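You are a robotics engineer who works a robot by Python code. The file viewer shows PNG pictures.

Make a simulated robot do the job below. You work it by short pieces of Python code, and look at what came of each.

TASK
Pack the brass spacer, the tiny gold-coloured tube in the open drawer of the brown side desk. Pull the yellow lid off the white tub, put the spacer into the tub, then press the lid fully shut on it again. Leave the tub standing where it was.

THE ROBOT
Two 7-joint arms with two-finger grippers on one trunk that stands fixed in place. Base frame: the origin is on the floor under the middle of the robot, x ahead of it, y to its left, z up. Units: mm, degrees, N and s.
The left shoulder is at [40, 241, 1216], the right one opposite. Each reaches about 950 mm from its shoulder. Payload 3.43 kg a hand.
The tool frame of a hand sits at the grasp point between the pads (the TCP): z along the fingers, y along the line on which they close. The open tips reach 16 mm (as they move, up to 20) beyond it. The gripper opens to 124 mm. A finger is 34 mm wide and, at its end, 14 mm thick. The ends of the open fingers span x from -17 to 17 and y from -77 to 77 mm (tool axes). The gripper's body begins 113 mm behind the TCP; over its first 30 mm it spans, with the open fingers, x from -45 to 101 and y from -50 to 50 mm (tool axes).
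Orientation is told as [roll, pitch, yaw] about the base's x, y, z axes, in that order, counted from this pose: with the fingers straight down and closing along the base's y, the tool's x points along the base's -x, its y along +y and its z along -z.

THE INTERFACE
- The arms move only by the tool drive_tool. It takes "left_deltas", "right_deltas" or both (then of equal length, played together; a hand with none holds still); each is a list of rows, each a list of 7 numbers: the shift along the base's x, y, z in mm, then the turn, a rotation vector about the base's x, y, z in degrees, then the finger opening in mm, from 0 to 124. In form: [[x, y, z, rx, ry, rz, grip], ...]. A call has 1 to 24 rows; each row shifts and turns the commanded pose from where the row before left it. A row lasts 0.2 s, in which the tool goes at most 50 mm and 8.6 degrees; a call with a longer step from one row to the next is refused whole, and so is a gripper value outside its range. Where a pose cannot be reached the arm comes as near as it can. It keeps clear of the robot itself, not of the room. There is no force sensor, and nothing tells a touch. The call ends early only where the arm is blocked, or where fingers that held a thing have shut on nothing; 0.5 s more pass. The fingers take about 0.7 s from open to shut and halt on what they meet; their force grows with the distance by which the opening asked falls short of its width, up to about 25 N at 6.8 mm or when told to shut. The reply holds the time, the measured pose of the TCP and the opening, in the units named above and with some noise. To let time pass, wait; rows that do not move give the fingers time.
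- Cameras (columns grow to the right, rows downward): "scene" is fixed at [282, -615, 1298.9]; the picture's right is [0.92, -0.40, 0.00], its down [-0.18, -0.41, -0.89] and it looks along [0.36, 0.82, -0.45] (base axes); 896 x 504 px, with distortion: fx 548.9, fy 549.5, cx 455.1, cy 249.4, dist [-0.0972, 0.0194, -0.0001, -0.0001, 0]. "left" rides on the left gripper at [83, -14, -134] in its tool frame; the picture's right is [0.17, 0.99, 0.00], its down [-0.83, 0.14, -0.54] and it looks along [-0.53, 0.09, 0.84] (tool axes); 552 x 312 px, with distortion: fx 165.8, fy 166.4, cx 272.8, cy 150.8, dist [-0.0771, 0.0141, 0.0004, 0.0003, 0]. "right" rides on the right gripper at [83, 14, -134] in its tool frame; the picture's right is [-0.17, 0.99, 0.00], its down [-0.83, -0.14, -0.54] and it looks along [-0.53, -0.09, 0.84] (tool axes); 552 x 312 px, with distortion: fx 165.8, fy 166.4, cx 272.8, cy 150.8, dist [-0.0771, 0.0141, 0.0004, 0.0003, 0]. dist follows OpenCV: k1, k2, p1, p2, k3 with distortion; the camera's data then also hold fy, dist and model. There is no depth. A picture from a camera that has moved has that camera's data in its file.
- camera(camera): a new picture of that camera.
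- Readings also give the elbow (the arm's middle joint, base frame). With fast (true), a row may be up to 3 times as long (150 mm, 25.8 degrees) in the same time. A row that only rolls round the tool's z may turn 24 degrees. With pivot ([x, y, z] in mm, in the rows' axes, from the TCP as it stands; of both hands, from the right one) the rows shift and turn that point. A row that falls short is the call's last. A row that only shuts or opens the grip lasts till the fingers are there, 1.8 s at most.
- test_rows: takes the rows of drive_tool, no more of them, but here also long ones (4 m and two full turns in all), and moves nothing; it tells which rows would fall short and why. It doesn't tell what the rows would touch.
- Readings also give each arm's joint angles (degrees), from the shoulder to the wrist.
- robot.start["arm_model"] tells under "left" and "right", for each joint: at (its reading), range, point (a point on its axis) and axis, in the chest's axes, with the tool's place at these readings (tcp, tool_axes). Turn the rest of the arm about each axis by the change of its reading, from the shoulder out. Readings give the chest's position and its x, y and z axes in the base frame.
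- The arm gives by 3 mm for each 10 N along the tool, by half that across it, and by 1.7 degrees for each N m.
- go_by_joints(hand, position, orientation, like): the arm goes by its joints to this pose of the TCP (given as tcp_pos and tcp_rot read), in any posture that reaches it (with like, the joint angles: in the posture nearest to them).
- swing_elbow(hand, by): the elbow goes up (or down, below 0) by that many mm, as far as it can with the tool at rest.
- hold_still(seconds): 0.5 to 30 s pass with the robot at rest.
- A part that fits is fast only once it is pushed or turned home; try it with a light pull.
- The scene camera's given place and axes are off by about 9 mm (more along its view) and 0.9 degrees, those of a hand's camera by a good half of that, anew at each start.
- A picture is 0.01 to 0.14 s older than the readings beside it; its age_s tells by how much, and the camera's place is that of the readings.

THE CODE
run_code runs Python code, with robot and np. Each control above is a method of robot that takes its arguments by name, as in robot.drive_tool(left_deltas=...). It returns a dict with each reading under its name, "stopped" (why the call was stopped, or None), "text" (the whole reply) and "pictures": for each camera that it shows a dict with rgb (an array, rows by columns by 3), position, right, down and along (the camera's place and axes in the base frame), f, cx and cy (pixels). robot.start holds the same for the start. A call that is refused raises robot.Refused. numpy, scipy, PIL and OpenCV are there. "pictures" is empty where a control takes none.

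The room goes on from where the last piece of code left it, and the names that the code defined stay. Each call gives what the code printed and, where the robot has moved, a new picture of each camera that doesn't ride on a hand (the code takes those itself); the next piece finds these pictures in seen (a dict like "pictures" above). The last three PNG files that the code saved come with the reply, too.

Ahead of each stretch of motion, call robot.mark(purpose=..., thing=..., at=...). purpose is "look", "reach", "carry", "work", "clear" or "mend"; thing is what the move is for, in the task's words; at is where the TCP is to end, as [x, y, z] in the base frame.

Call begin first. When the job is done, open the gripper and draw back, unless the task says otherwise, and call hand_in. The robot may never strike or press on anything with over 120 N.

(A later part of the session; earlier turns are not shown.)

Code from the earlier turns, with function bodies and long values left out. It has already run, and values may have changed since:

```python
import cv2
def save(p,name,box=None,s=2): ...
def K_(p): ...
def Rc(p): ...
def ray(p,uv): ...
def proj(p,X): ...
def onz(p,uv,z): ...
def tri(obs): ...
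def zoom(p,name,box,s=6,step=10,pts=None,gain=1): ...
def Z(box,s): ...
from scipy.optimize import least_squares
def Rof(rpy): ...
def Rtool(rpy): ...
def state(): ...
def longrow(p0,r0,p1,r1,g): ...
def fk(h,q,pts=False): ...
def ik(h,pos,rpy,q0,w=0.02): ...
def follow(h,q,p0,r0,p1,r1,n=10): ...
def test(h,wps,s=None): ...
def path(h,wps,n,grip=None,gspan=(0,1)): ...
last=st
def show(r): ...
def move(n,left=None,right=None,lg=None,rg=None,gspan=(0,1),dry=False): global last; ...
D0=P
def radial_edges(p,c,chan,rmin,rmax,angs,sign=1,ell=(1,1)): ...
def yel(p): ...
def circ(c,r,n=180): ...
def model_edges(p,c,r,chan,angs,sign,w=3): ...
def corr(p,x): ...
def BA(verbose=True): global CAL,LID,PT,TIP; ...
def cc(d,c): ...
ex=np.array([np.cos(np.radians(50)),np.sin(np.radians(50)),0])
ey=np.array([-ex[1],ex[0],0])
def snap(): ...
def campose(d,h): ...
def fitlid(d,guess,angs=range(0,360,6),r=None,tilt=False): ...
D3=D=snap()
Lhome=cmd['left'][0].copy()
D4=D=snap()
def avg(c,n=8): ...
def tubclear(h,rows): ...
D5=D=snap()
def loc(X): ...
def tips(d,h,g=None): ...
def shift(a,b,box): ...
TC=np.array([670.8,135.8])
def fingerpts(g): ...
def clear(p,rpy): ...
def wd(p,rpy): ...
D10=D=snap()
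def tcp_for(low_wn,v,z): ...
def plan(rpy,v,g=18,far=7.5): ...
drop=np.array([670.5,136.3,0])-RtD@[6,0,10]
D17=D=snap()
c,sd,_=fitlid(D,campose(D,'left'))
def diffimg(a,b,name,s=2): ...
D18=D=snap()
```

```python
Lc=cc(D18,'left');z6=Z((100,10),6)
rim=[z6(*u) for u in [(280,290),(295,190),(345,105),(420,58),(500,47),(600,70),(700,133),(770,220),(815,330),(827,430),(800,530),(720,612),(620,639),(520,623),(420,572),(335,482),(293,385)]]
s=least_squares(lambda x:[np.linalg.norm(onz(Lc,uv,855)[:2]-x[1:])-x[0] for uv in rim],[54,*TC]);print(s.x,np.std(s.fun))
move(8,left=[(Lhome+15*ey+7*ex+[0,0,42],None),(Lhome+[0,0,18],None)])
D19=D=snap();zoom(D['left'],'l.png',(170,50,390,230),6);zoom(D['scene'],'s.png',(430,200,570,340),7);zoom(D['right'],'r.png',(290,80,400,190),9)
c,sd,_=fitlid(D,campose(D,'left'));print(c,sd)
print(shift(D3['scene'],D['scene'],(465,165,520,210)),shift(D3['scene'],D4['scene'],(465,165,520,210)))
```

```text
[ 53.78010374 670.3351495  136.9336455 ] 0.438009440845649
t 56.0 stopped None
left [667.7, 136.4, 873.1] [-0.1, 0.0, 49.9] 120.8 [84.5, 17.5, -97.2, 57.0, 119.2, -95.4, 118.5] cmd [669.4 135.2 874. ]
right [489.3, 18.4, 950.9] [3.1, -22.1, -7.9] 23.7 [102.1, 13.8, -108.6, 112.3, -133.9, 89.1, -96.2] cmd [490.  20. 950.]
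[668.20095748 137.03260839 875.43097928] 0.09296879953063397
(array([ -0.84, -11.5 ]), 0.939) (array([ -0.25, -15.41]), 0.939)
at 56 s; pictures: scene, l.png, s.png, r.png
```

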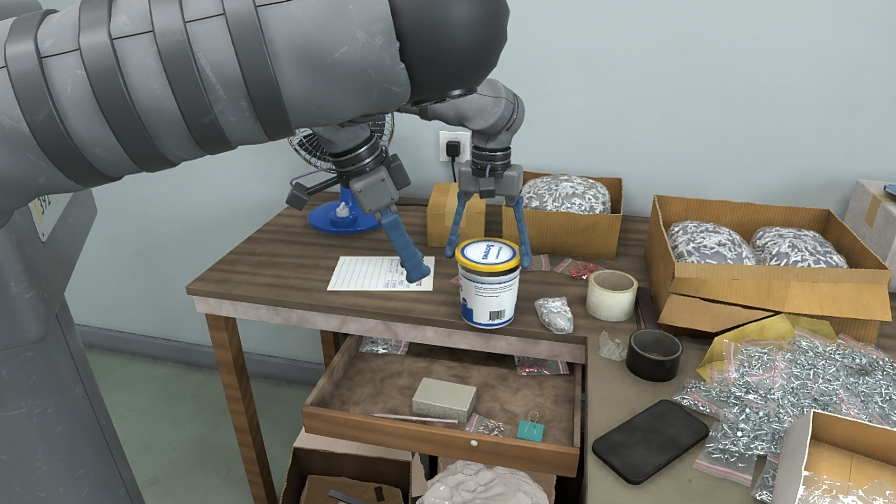

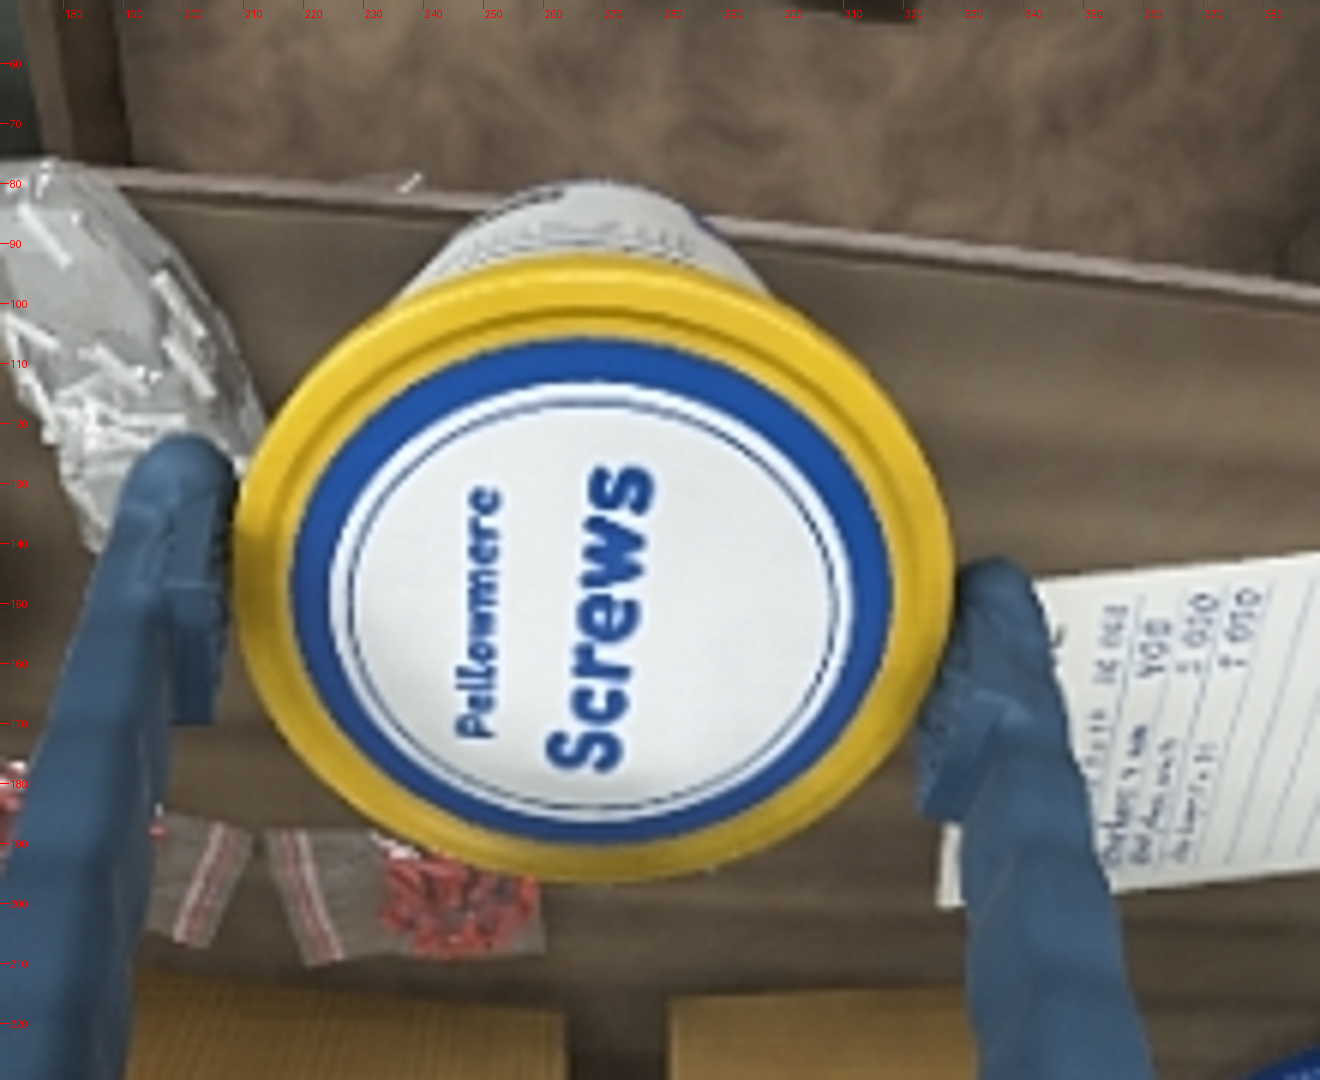

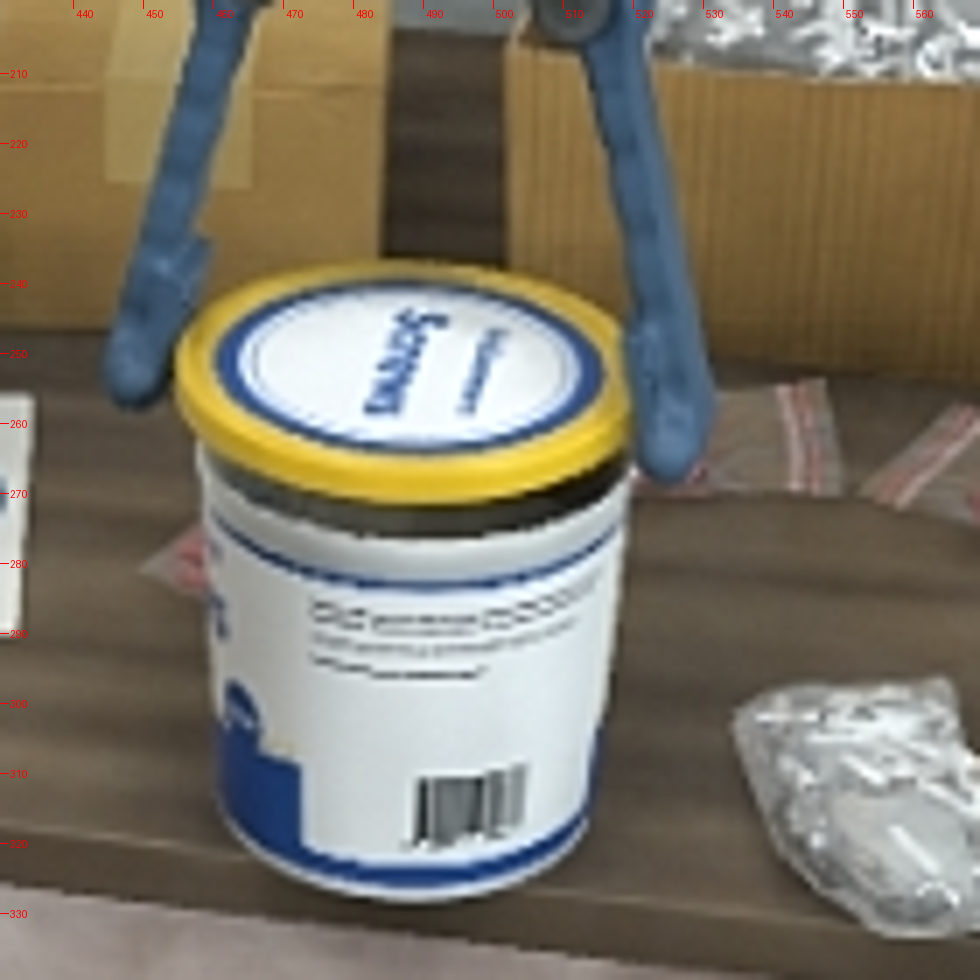

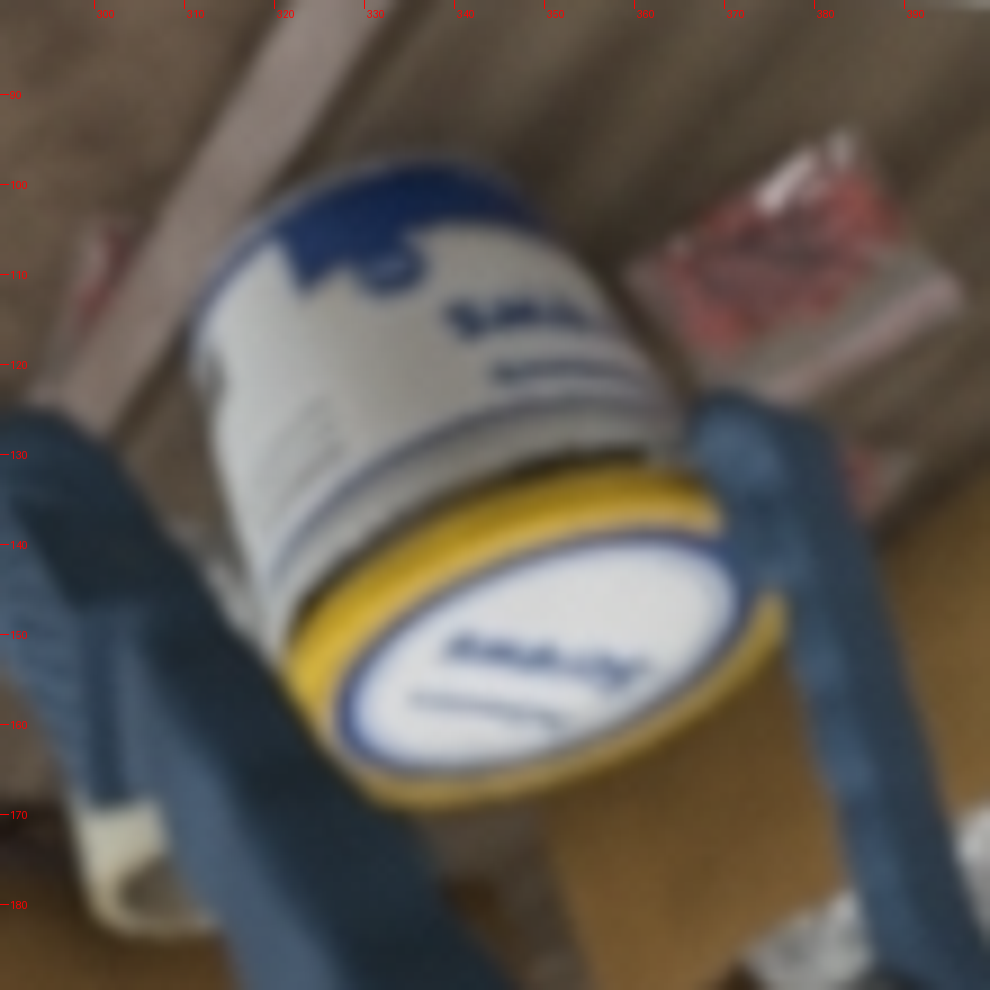

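```python
def lidscene(d,z):
    q=cc(d,'scene');c=np.array([670.5,136.3,z])
    for w in (4,3):
        e=model_edges(q,c,LID[3],yel(q),range(0,360,6),1,w)
        s=least_squares(lambda x:[np.linalg.norm(onz(q,uv,z)[:2]-x[:2])-x[2] for uv in e],[*c[:2],48],loss='soft_l1',f_scale=.5);c=np.array([*s.x[:2],z])
    return c.round(1),proj(q,c)[0].round(2)
move(3,left=[(Lhome+[2,-.7,10],None)])
D20=D=snap()
c,sd,_=fitlid(D,campose(D,'left'));print(c,sd)
print(lidscene(D0,856.5),lidscene(D19,875.4),lidscene(D20,c[2]))
zoom(D['scene'],'s.png',(430,200,570,340),7)
```

```text
t 57.2 stopped None
left [671.6, 136.5, 866.5] [-0.1, 0.0, 49.9] 120.8 [83.7, 16.9, -97.1, 55.5, 118.6, -94.7, 117.5] cmd [671.4 134.5 866. ]
right [489.2, 18.3, 950.9] [3.1, -22.1, -7.9] 23.7 [102.1, 13.8, -108.6, 112.3, -133.9, 89.1, -96.2] cmd [490.  20. 950.]
[670.65373499 136.73605339 868.07059375] 0.08545876341936584
(array([671. , 137.5, 856.5]), array([488.58, 260.93])) (array([669.2, 137.6, 875.4]), array([487.96, 251.46])) (array([671.1, 135.7, 868.1]), array([489.31, 255.47]))
at 57 s; pictures: scene, s.png
```

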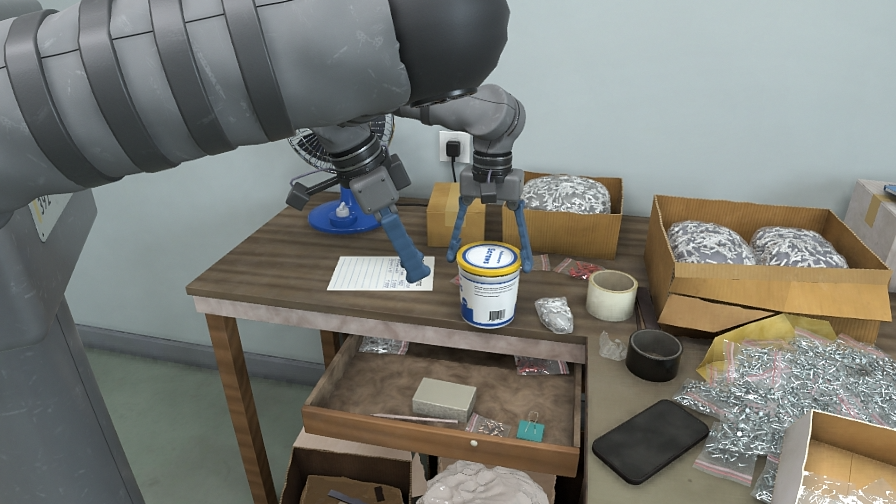

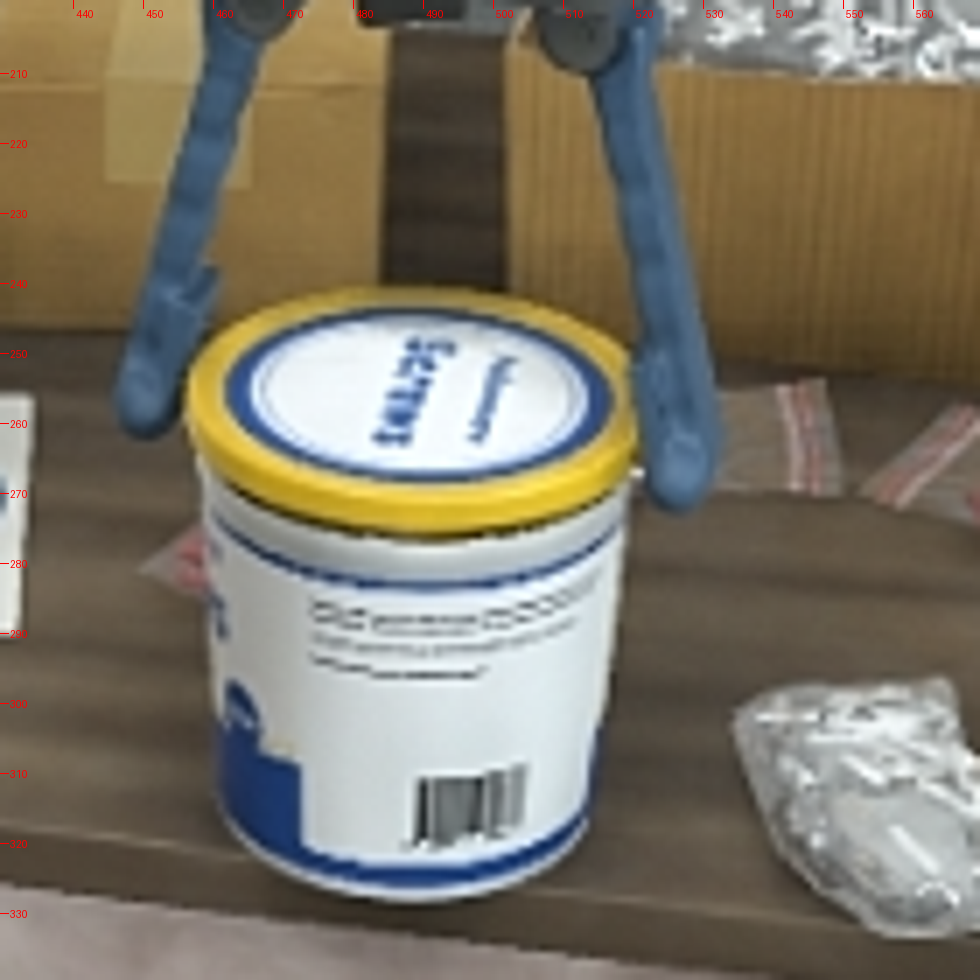

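```python
robot.mark(purpose='work',thing='yellow lid',at=[670,135,855])
Lp=Lhome+[1.7,-.7,0]
move(8,left=[(Lp+[0,0,-10],None)])
D21=D=snap()
c,sd,_=fitlid(D,campose(D,'left'));print(c,sd,c-campose(D,'left'))
print(lidscene(D0,856.5),lidscene(D,856.5),shift(D17['scene'],D['scene'],(484,306,512,330)))
zoom(D['scene'],'s.png',(430,200,570,340),7);zoom(D0['scene'],'s0.png',(430,200,570,340),7);zoom(D['left'],'l.png',(170,50,390,230),6)
```

```text
t 58.9 stopped None
left [672.4, 136.1, 855.7] [-0.2, -0.1, 49.9] 120.8 [82.6, 16.3, -96.9, 54.4, 117.5, -93.8, 116.6] cmd [671.1 134.5 846. ]
right [488.4, 17.1, 951.6] [3.1, -22.2, -7.9] 23.7 [102.1, 13.8, -108.6, 112.3, -133.9, 89.1, -96.2] cmd [490.  20. 950.]
[671.25617888 136.25843511 858.13304097] 0.10228253192484364 [0.99434571 0.77470735 1.83602729]
(array([671. , 137.5, 856.5]), array([488.58, 260.93])) (array([672.1, 137.1, 856.5]), array([489.22, 260.9 ])) (array([ 0.06, -0.13]), 0.994)
at 59 s; pictures: scene, s.png, s0.png, l.png
```

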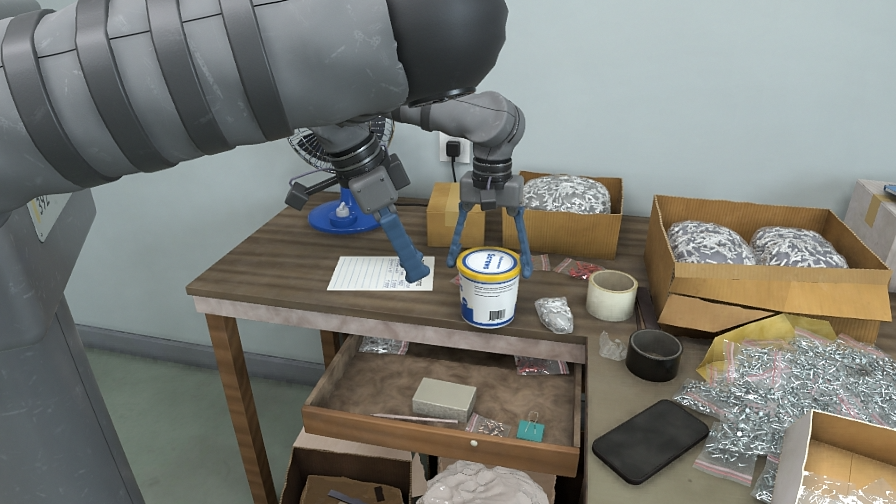

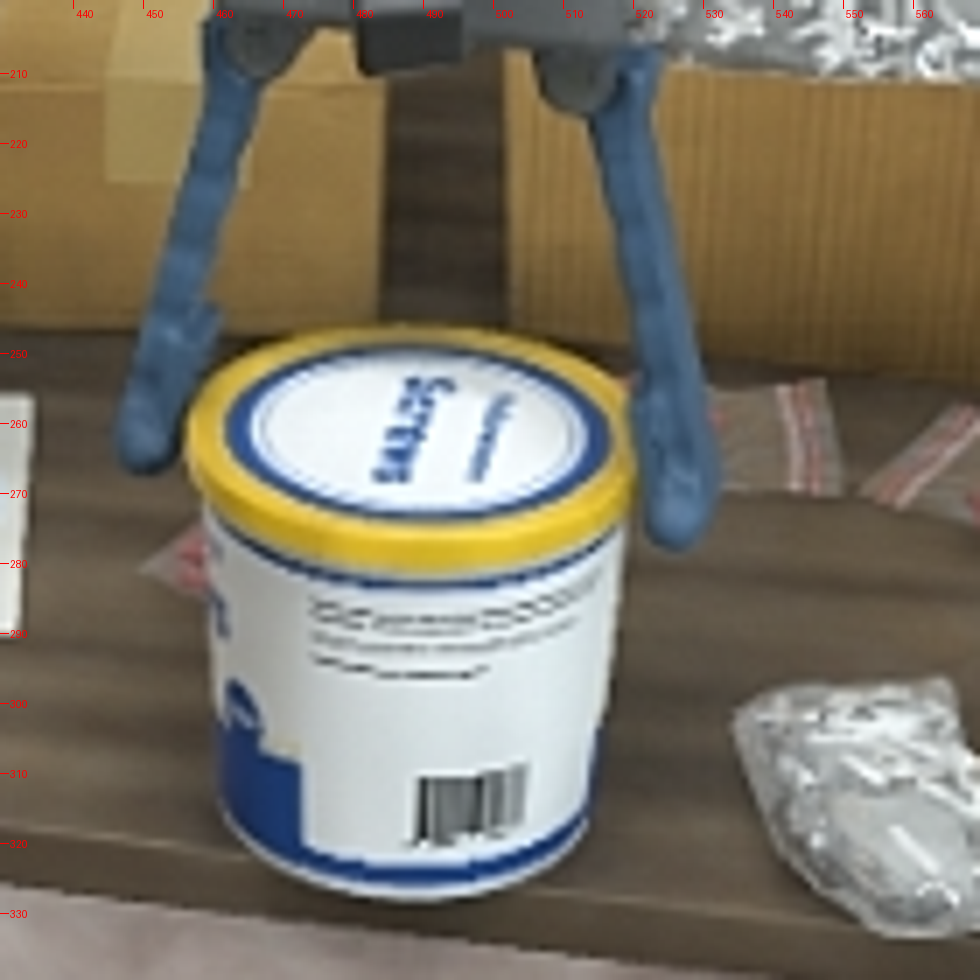

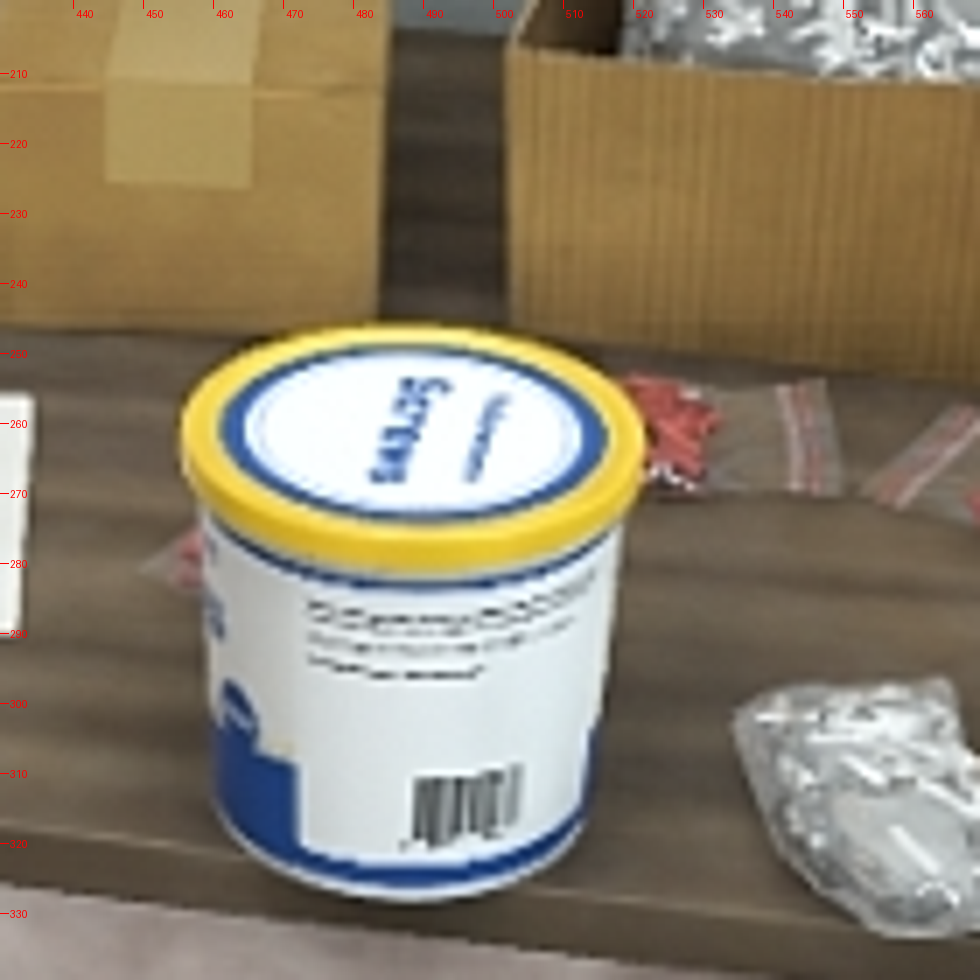

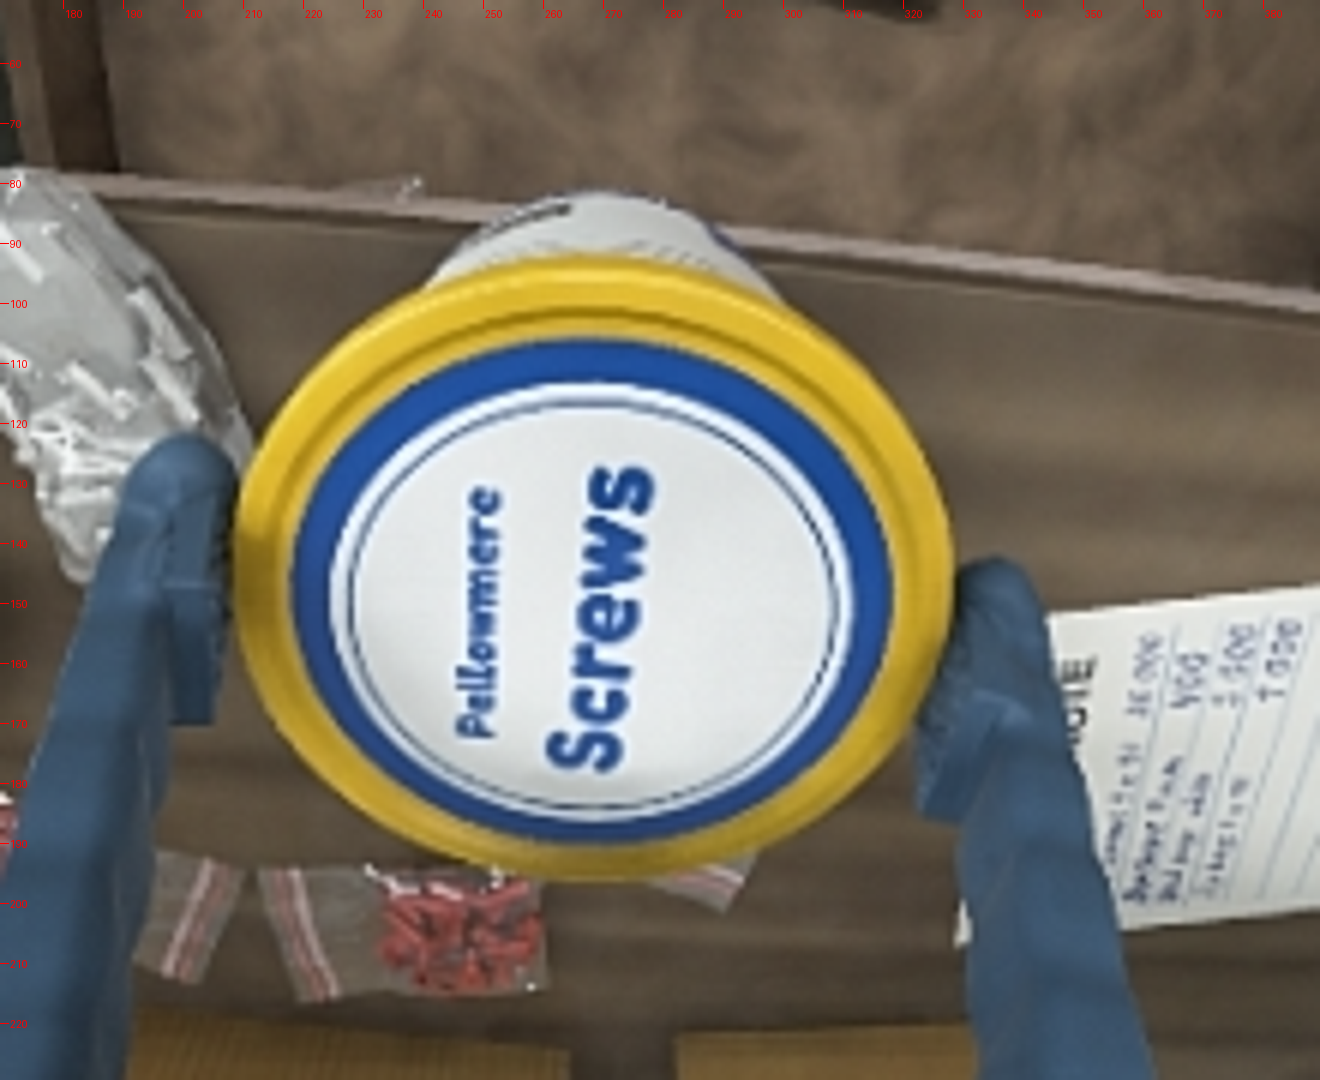

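```python
move(5,left=[(Lp+[0,0,5.5],None)])
D22=D=snap()
print('lid',lidscene(D21,856.5)[1],lidscene(D,860)[1],'tub',shift(D21['scene'],D['scene'],(484,306,512,330)))
zoom(D['scene'],'s.png',(430,200,570,340),7)
```

```text
t 60.3 stopped None
left [671.5, 134.8, 858.5] [-0.1, 0.0, 49.9] 120.8 [83.9, 16.4, -98.8, 54.8, 119.1, -93.1, 116.6] cmd [671.1 134.5 861.5]
right [490.0, 17.5, 950.5] [3.1, -22.1, -7.9] 23.7 [102.1, 13.8, -108.6, 112.3, -133.9, 89.1, -96.2] cmd [490.  20. 950.]
lid [489.22 260.9 ] [489.73 259.32] tub (array([ 0.56, -1.43]), 0.962)
at 60 s; pictures: scene, s.png
```

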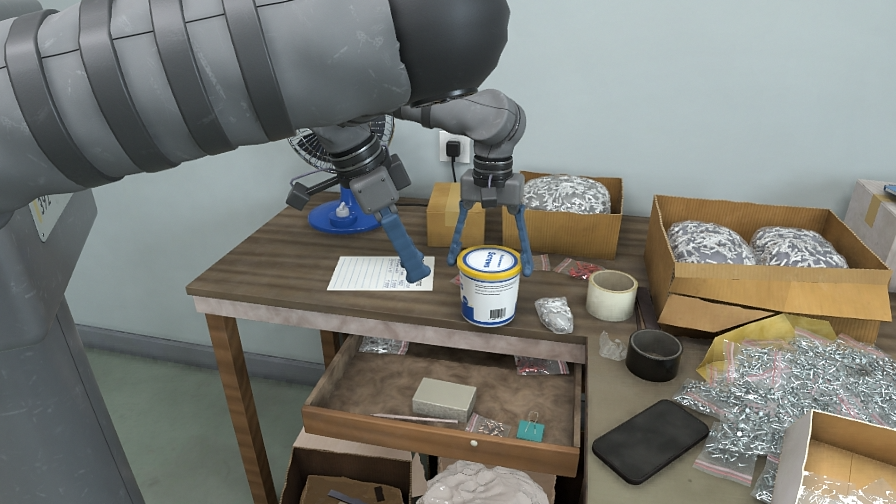

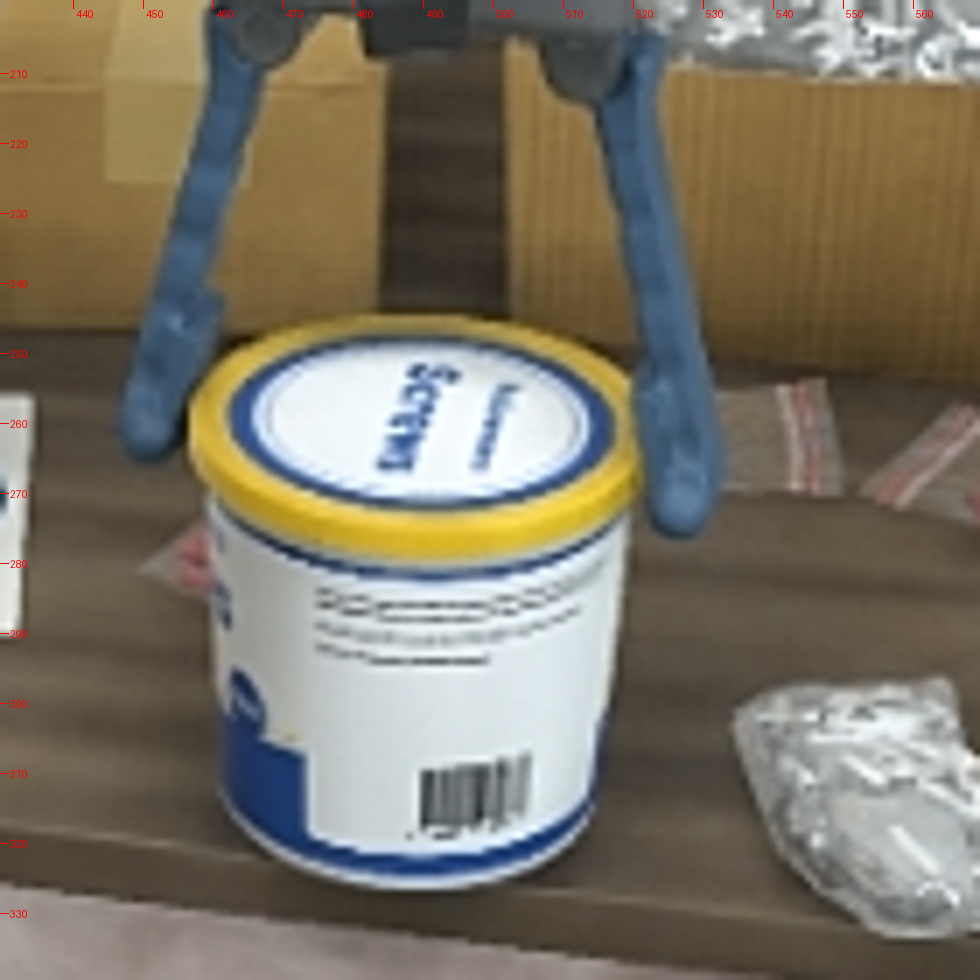

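```python
Le=Lhome+[.5,0,-2]
move(3,left=[(Le,None)])
robot.mark(purpose='clear',thing='yellow lid',at=[600,240,1010])
move(1,lg=124)
assert last['left_grip_width']>123
move(10,left=[(Le+[0,0,45],None),([600,240,1010],None)],rg=124,gspan=(.2,.7))
D23=D=snap()
print('lid',lidscene(D0,856.5),lidscene(D,856.5),'tub',shift(D0['scene'],D['scene'],(484,306,512,330)))
zoom(D['scene'],'s.png',(430,200,570,340),7);diffimg(D0['scene'],D['scene'],'ds.png',1.6);save(D['left'],'l.png',None,2.5)
```

```text
t 61.0 stopped None
left [669.8, 136.0, 854.7] [-0.2, 0.0, 49.9] 120.8 [83.6, 16.5, -98.8, 55.0, 118.7, -92.6, 116.5] cmd [669.9 135.2 854. ]
right [489.8, 17.5, 950.5] [3.1, -22.1, -7.9] 23.7 [102.1, 13.8, -108.6, 112.3, -133.9, 89.1, -96.2] cmd [490.  20. 950.]
t 61.8 stopped None
left [669.1, 137.6, 852.2] [-0.2, 0.0, 49.9] 123.7 [83.3, 16.6, -98.9, 55.2, 118.4, -92.3, 116.5] cmd [669.9 135.2 854. ]
right [489.8, 17.4, 950.5] [3.1, -22.1, -7.9] 23.7 [102.1, 13.8, -108.6, 112.3, -133.9, 89.1, -96.2] cmd [490.  20. 950.]
t 64.3 stopped None
left [601.3, 240.4, 1010.3] [-0.5, -0.1, 50.0] 123.7 [99.3, 39.5, -98.3, 84.1, 131.1, -106.7, 127.9] cmd [ 600.  240. 1010.]
right [490.0, 17.3, 950.4] [3.1, -22.1, -8.0] 124.0 [102.0, 13.9, -108.5, 112.3, -133.9, 89.0, -96.3] cmd [490.  20. 950.]
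lid (array([671. , 137.5, 856.5]), array([488.58, 260.93])) (array([671.5, 137. , 856.5]), array([488.99, 260.98])) tub (array([0.33, 0.09]), 0.975)
at 64 s; pictures: scene, s.png, ds.png, l.png
```

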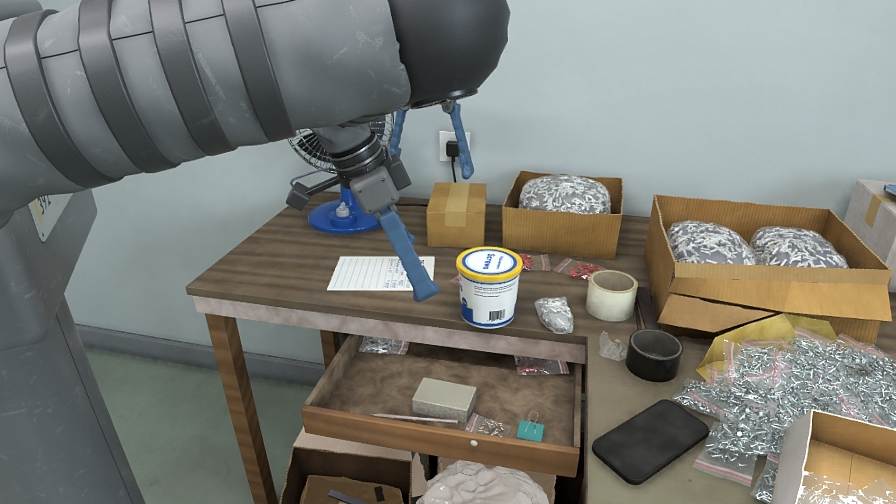

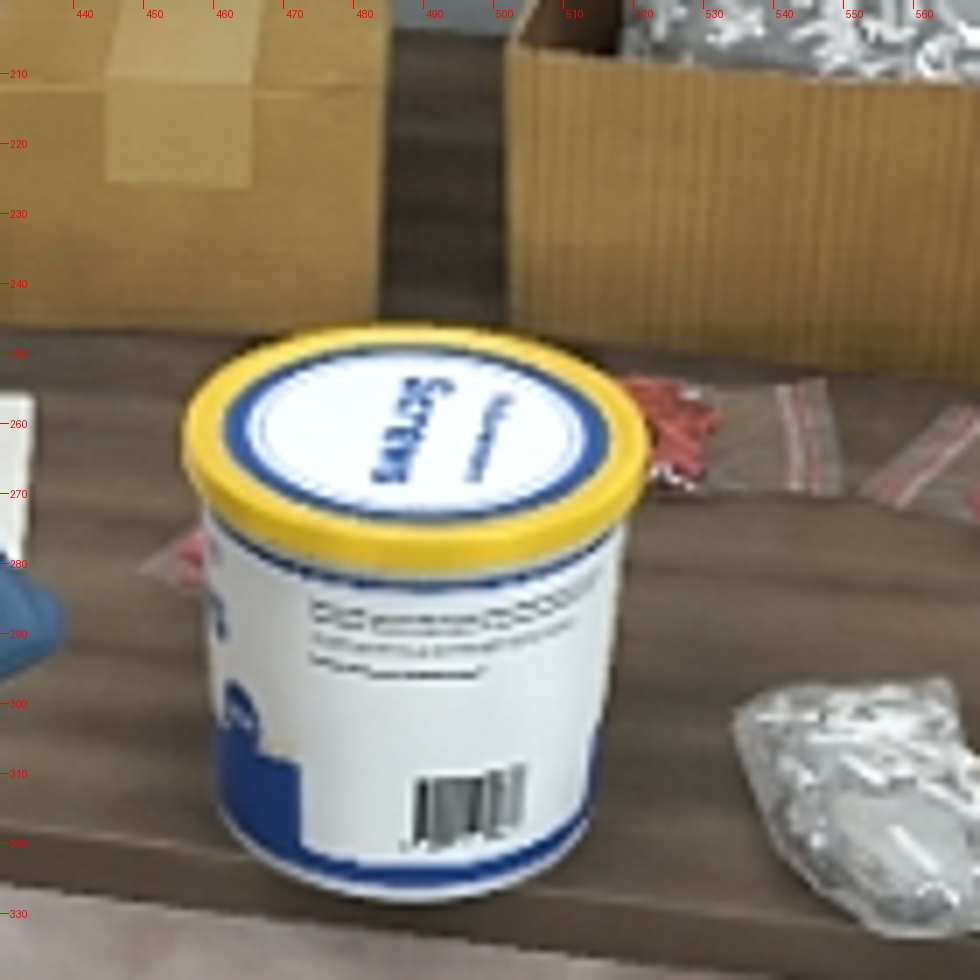

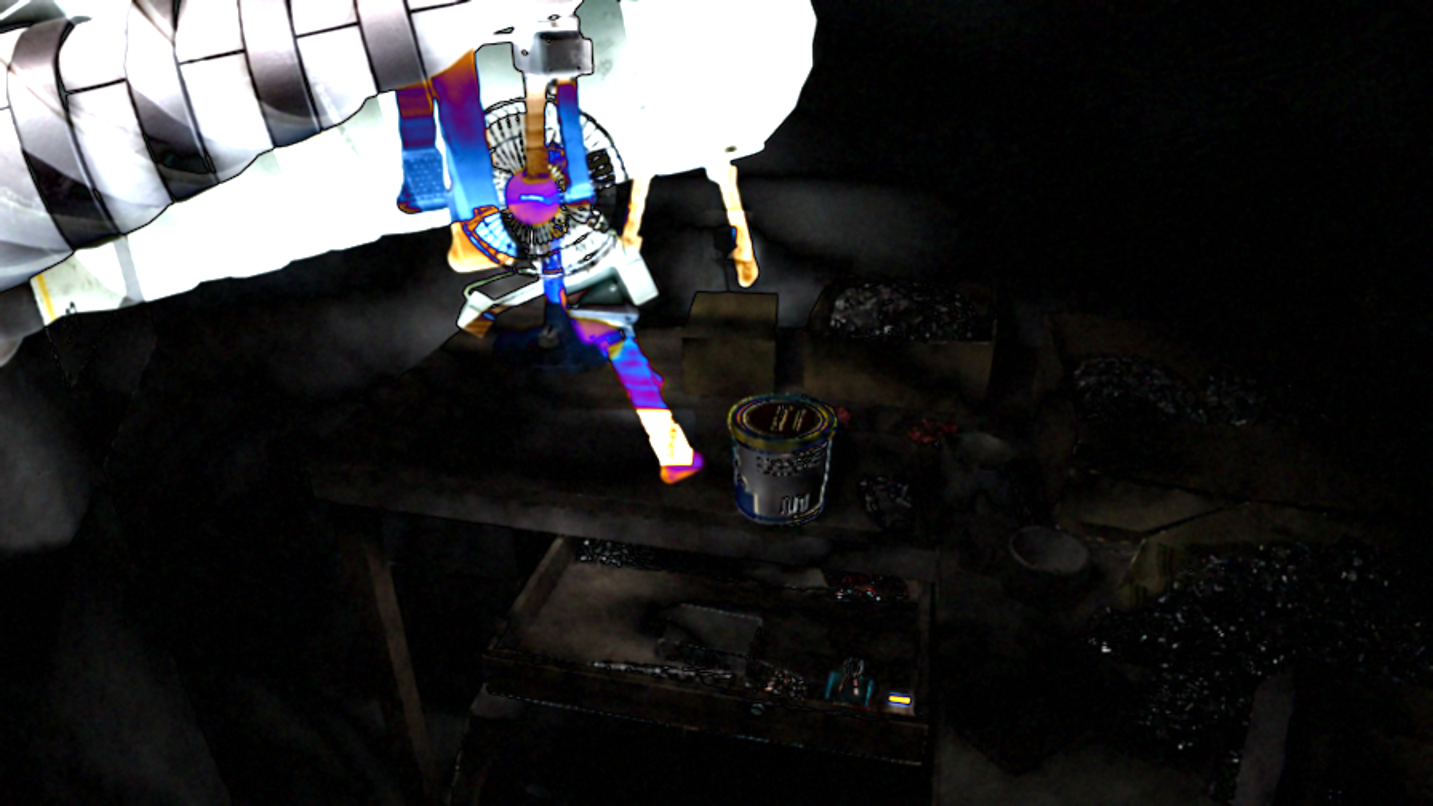

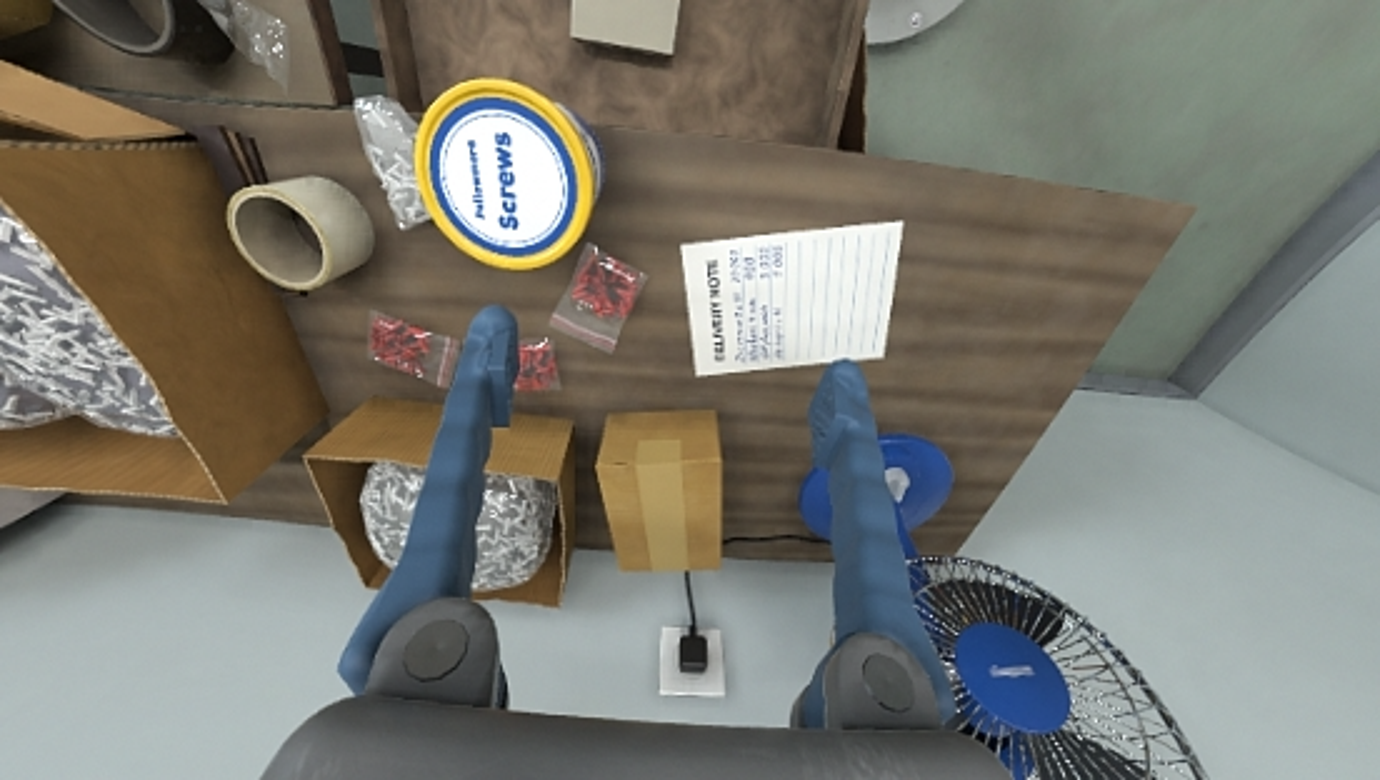

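Request:
hand_in()

```text
Handed in.
```

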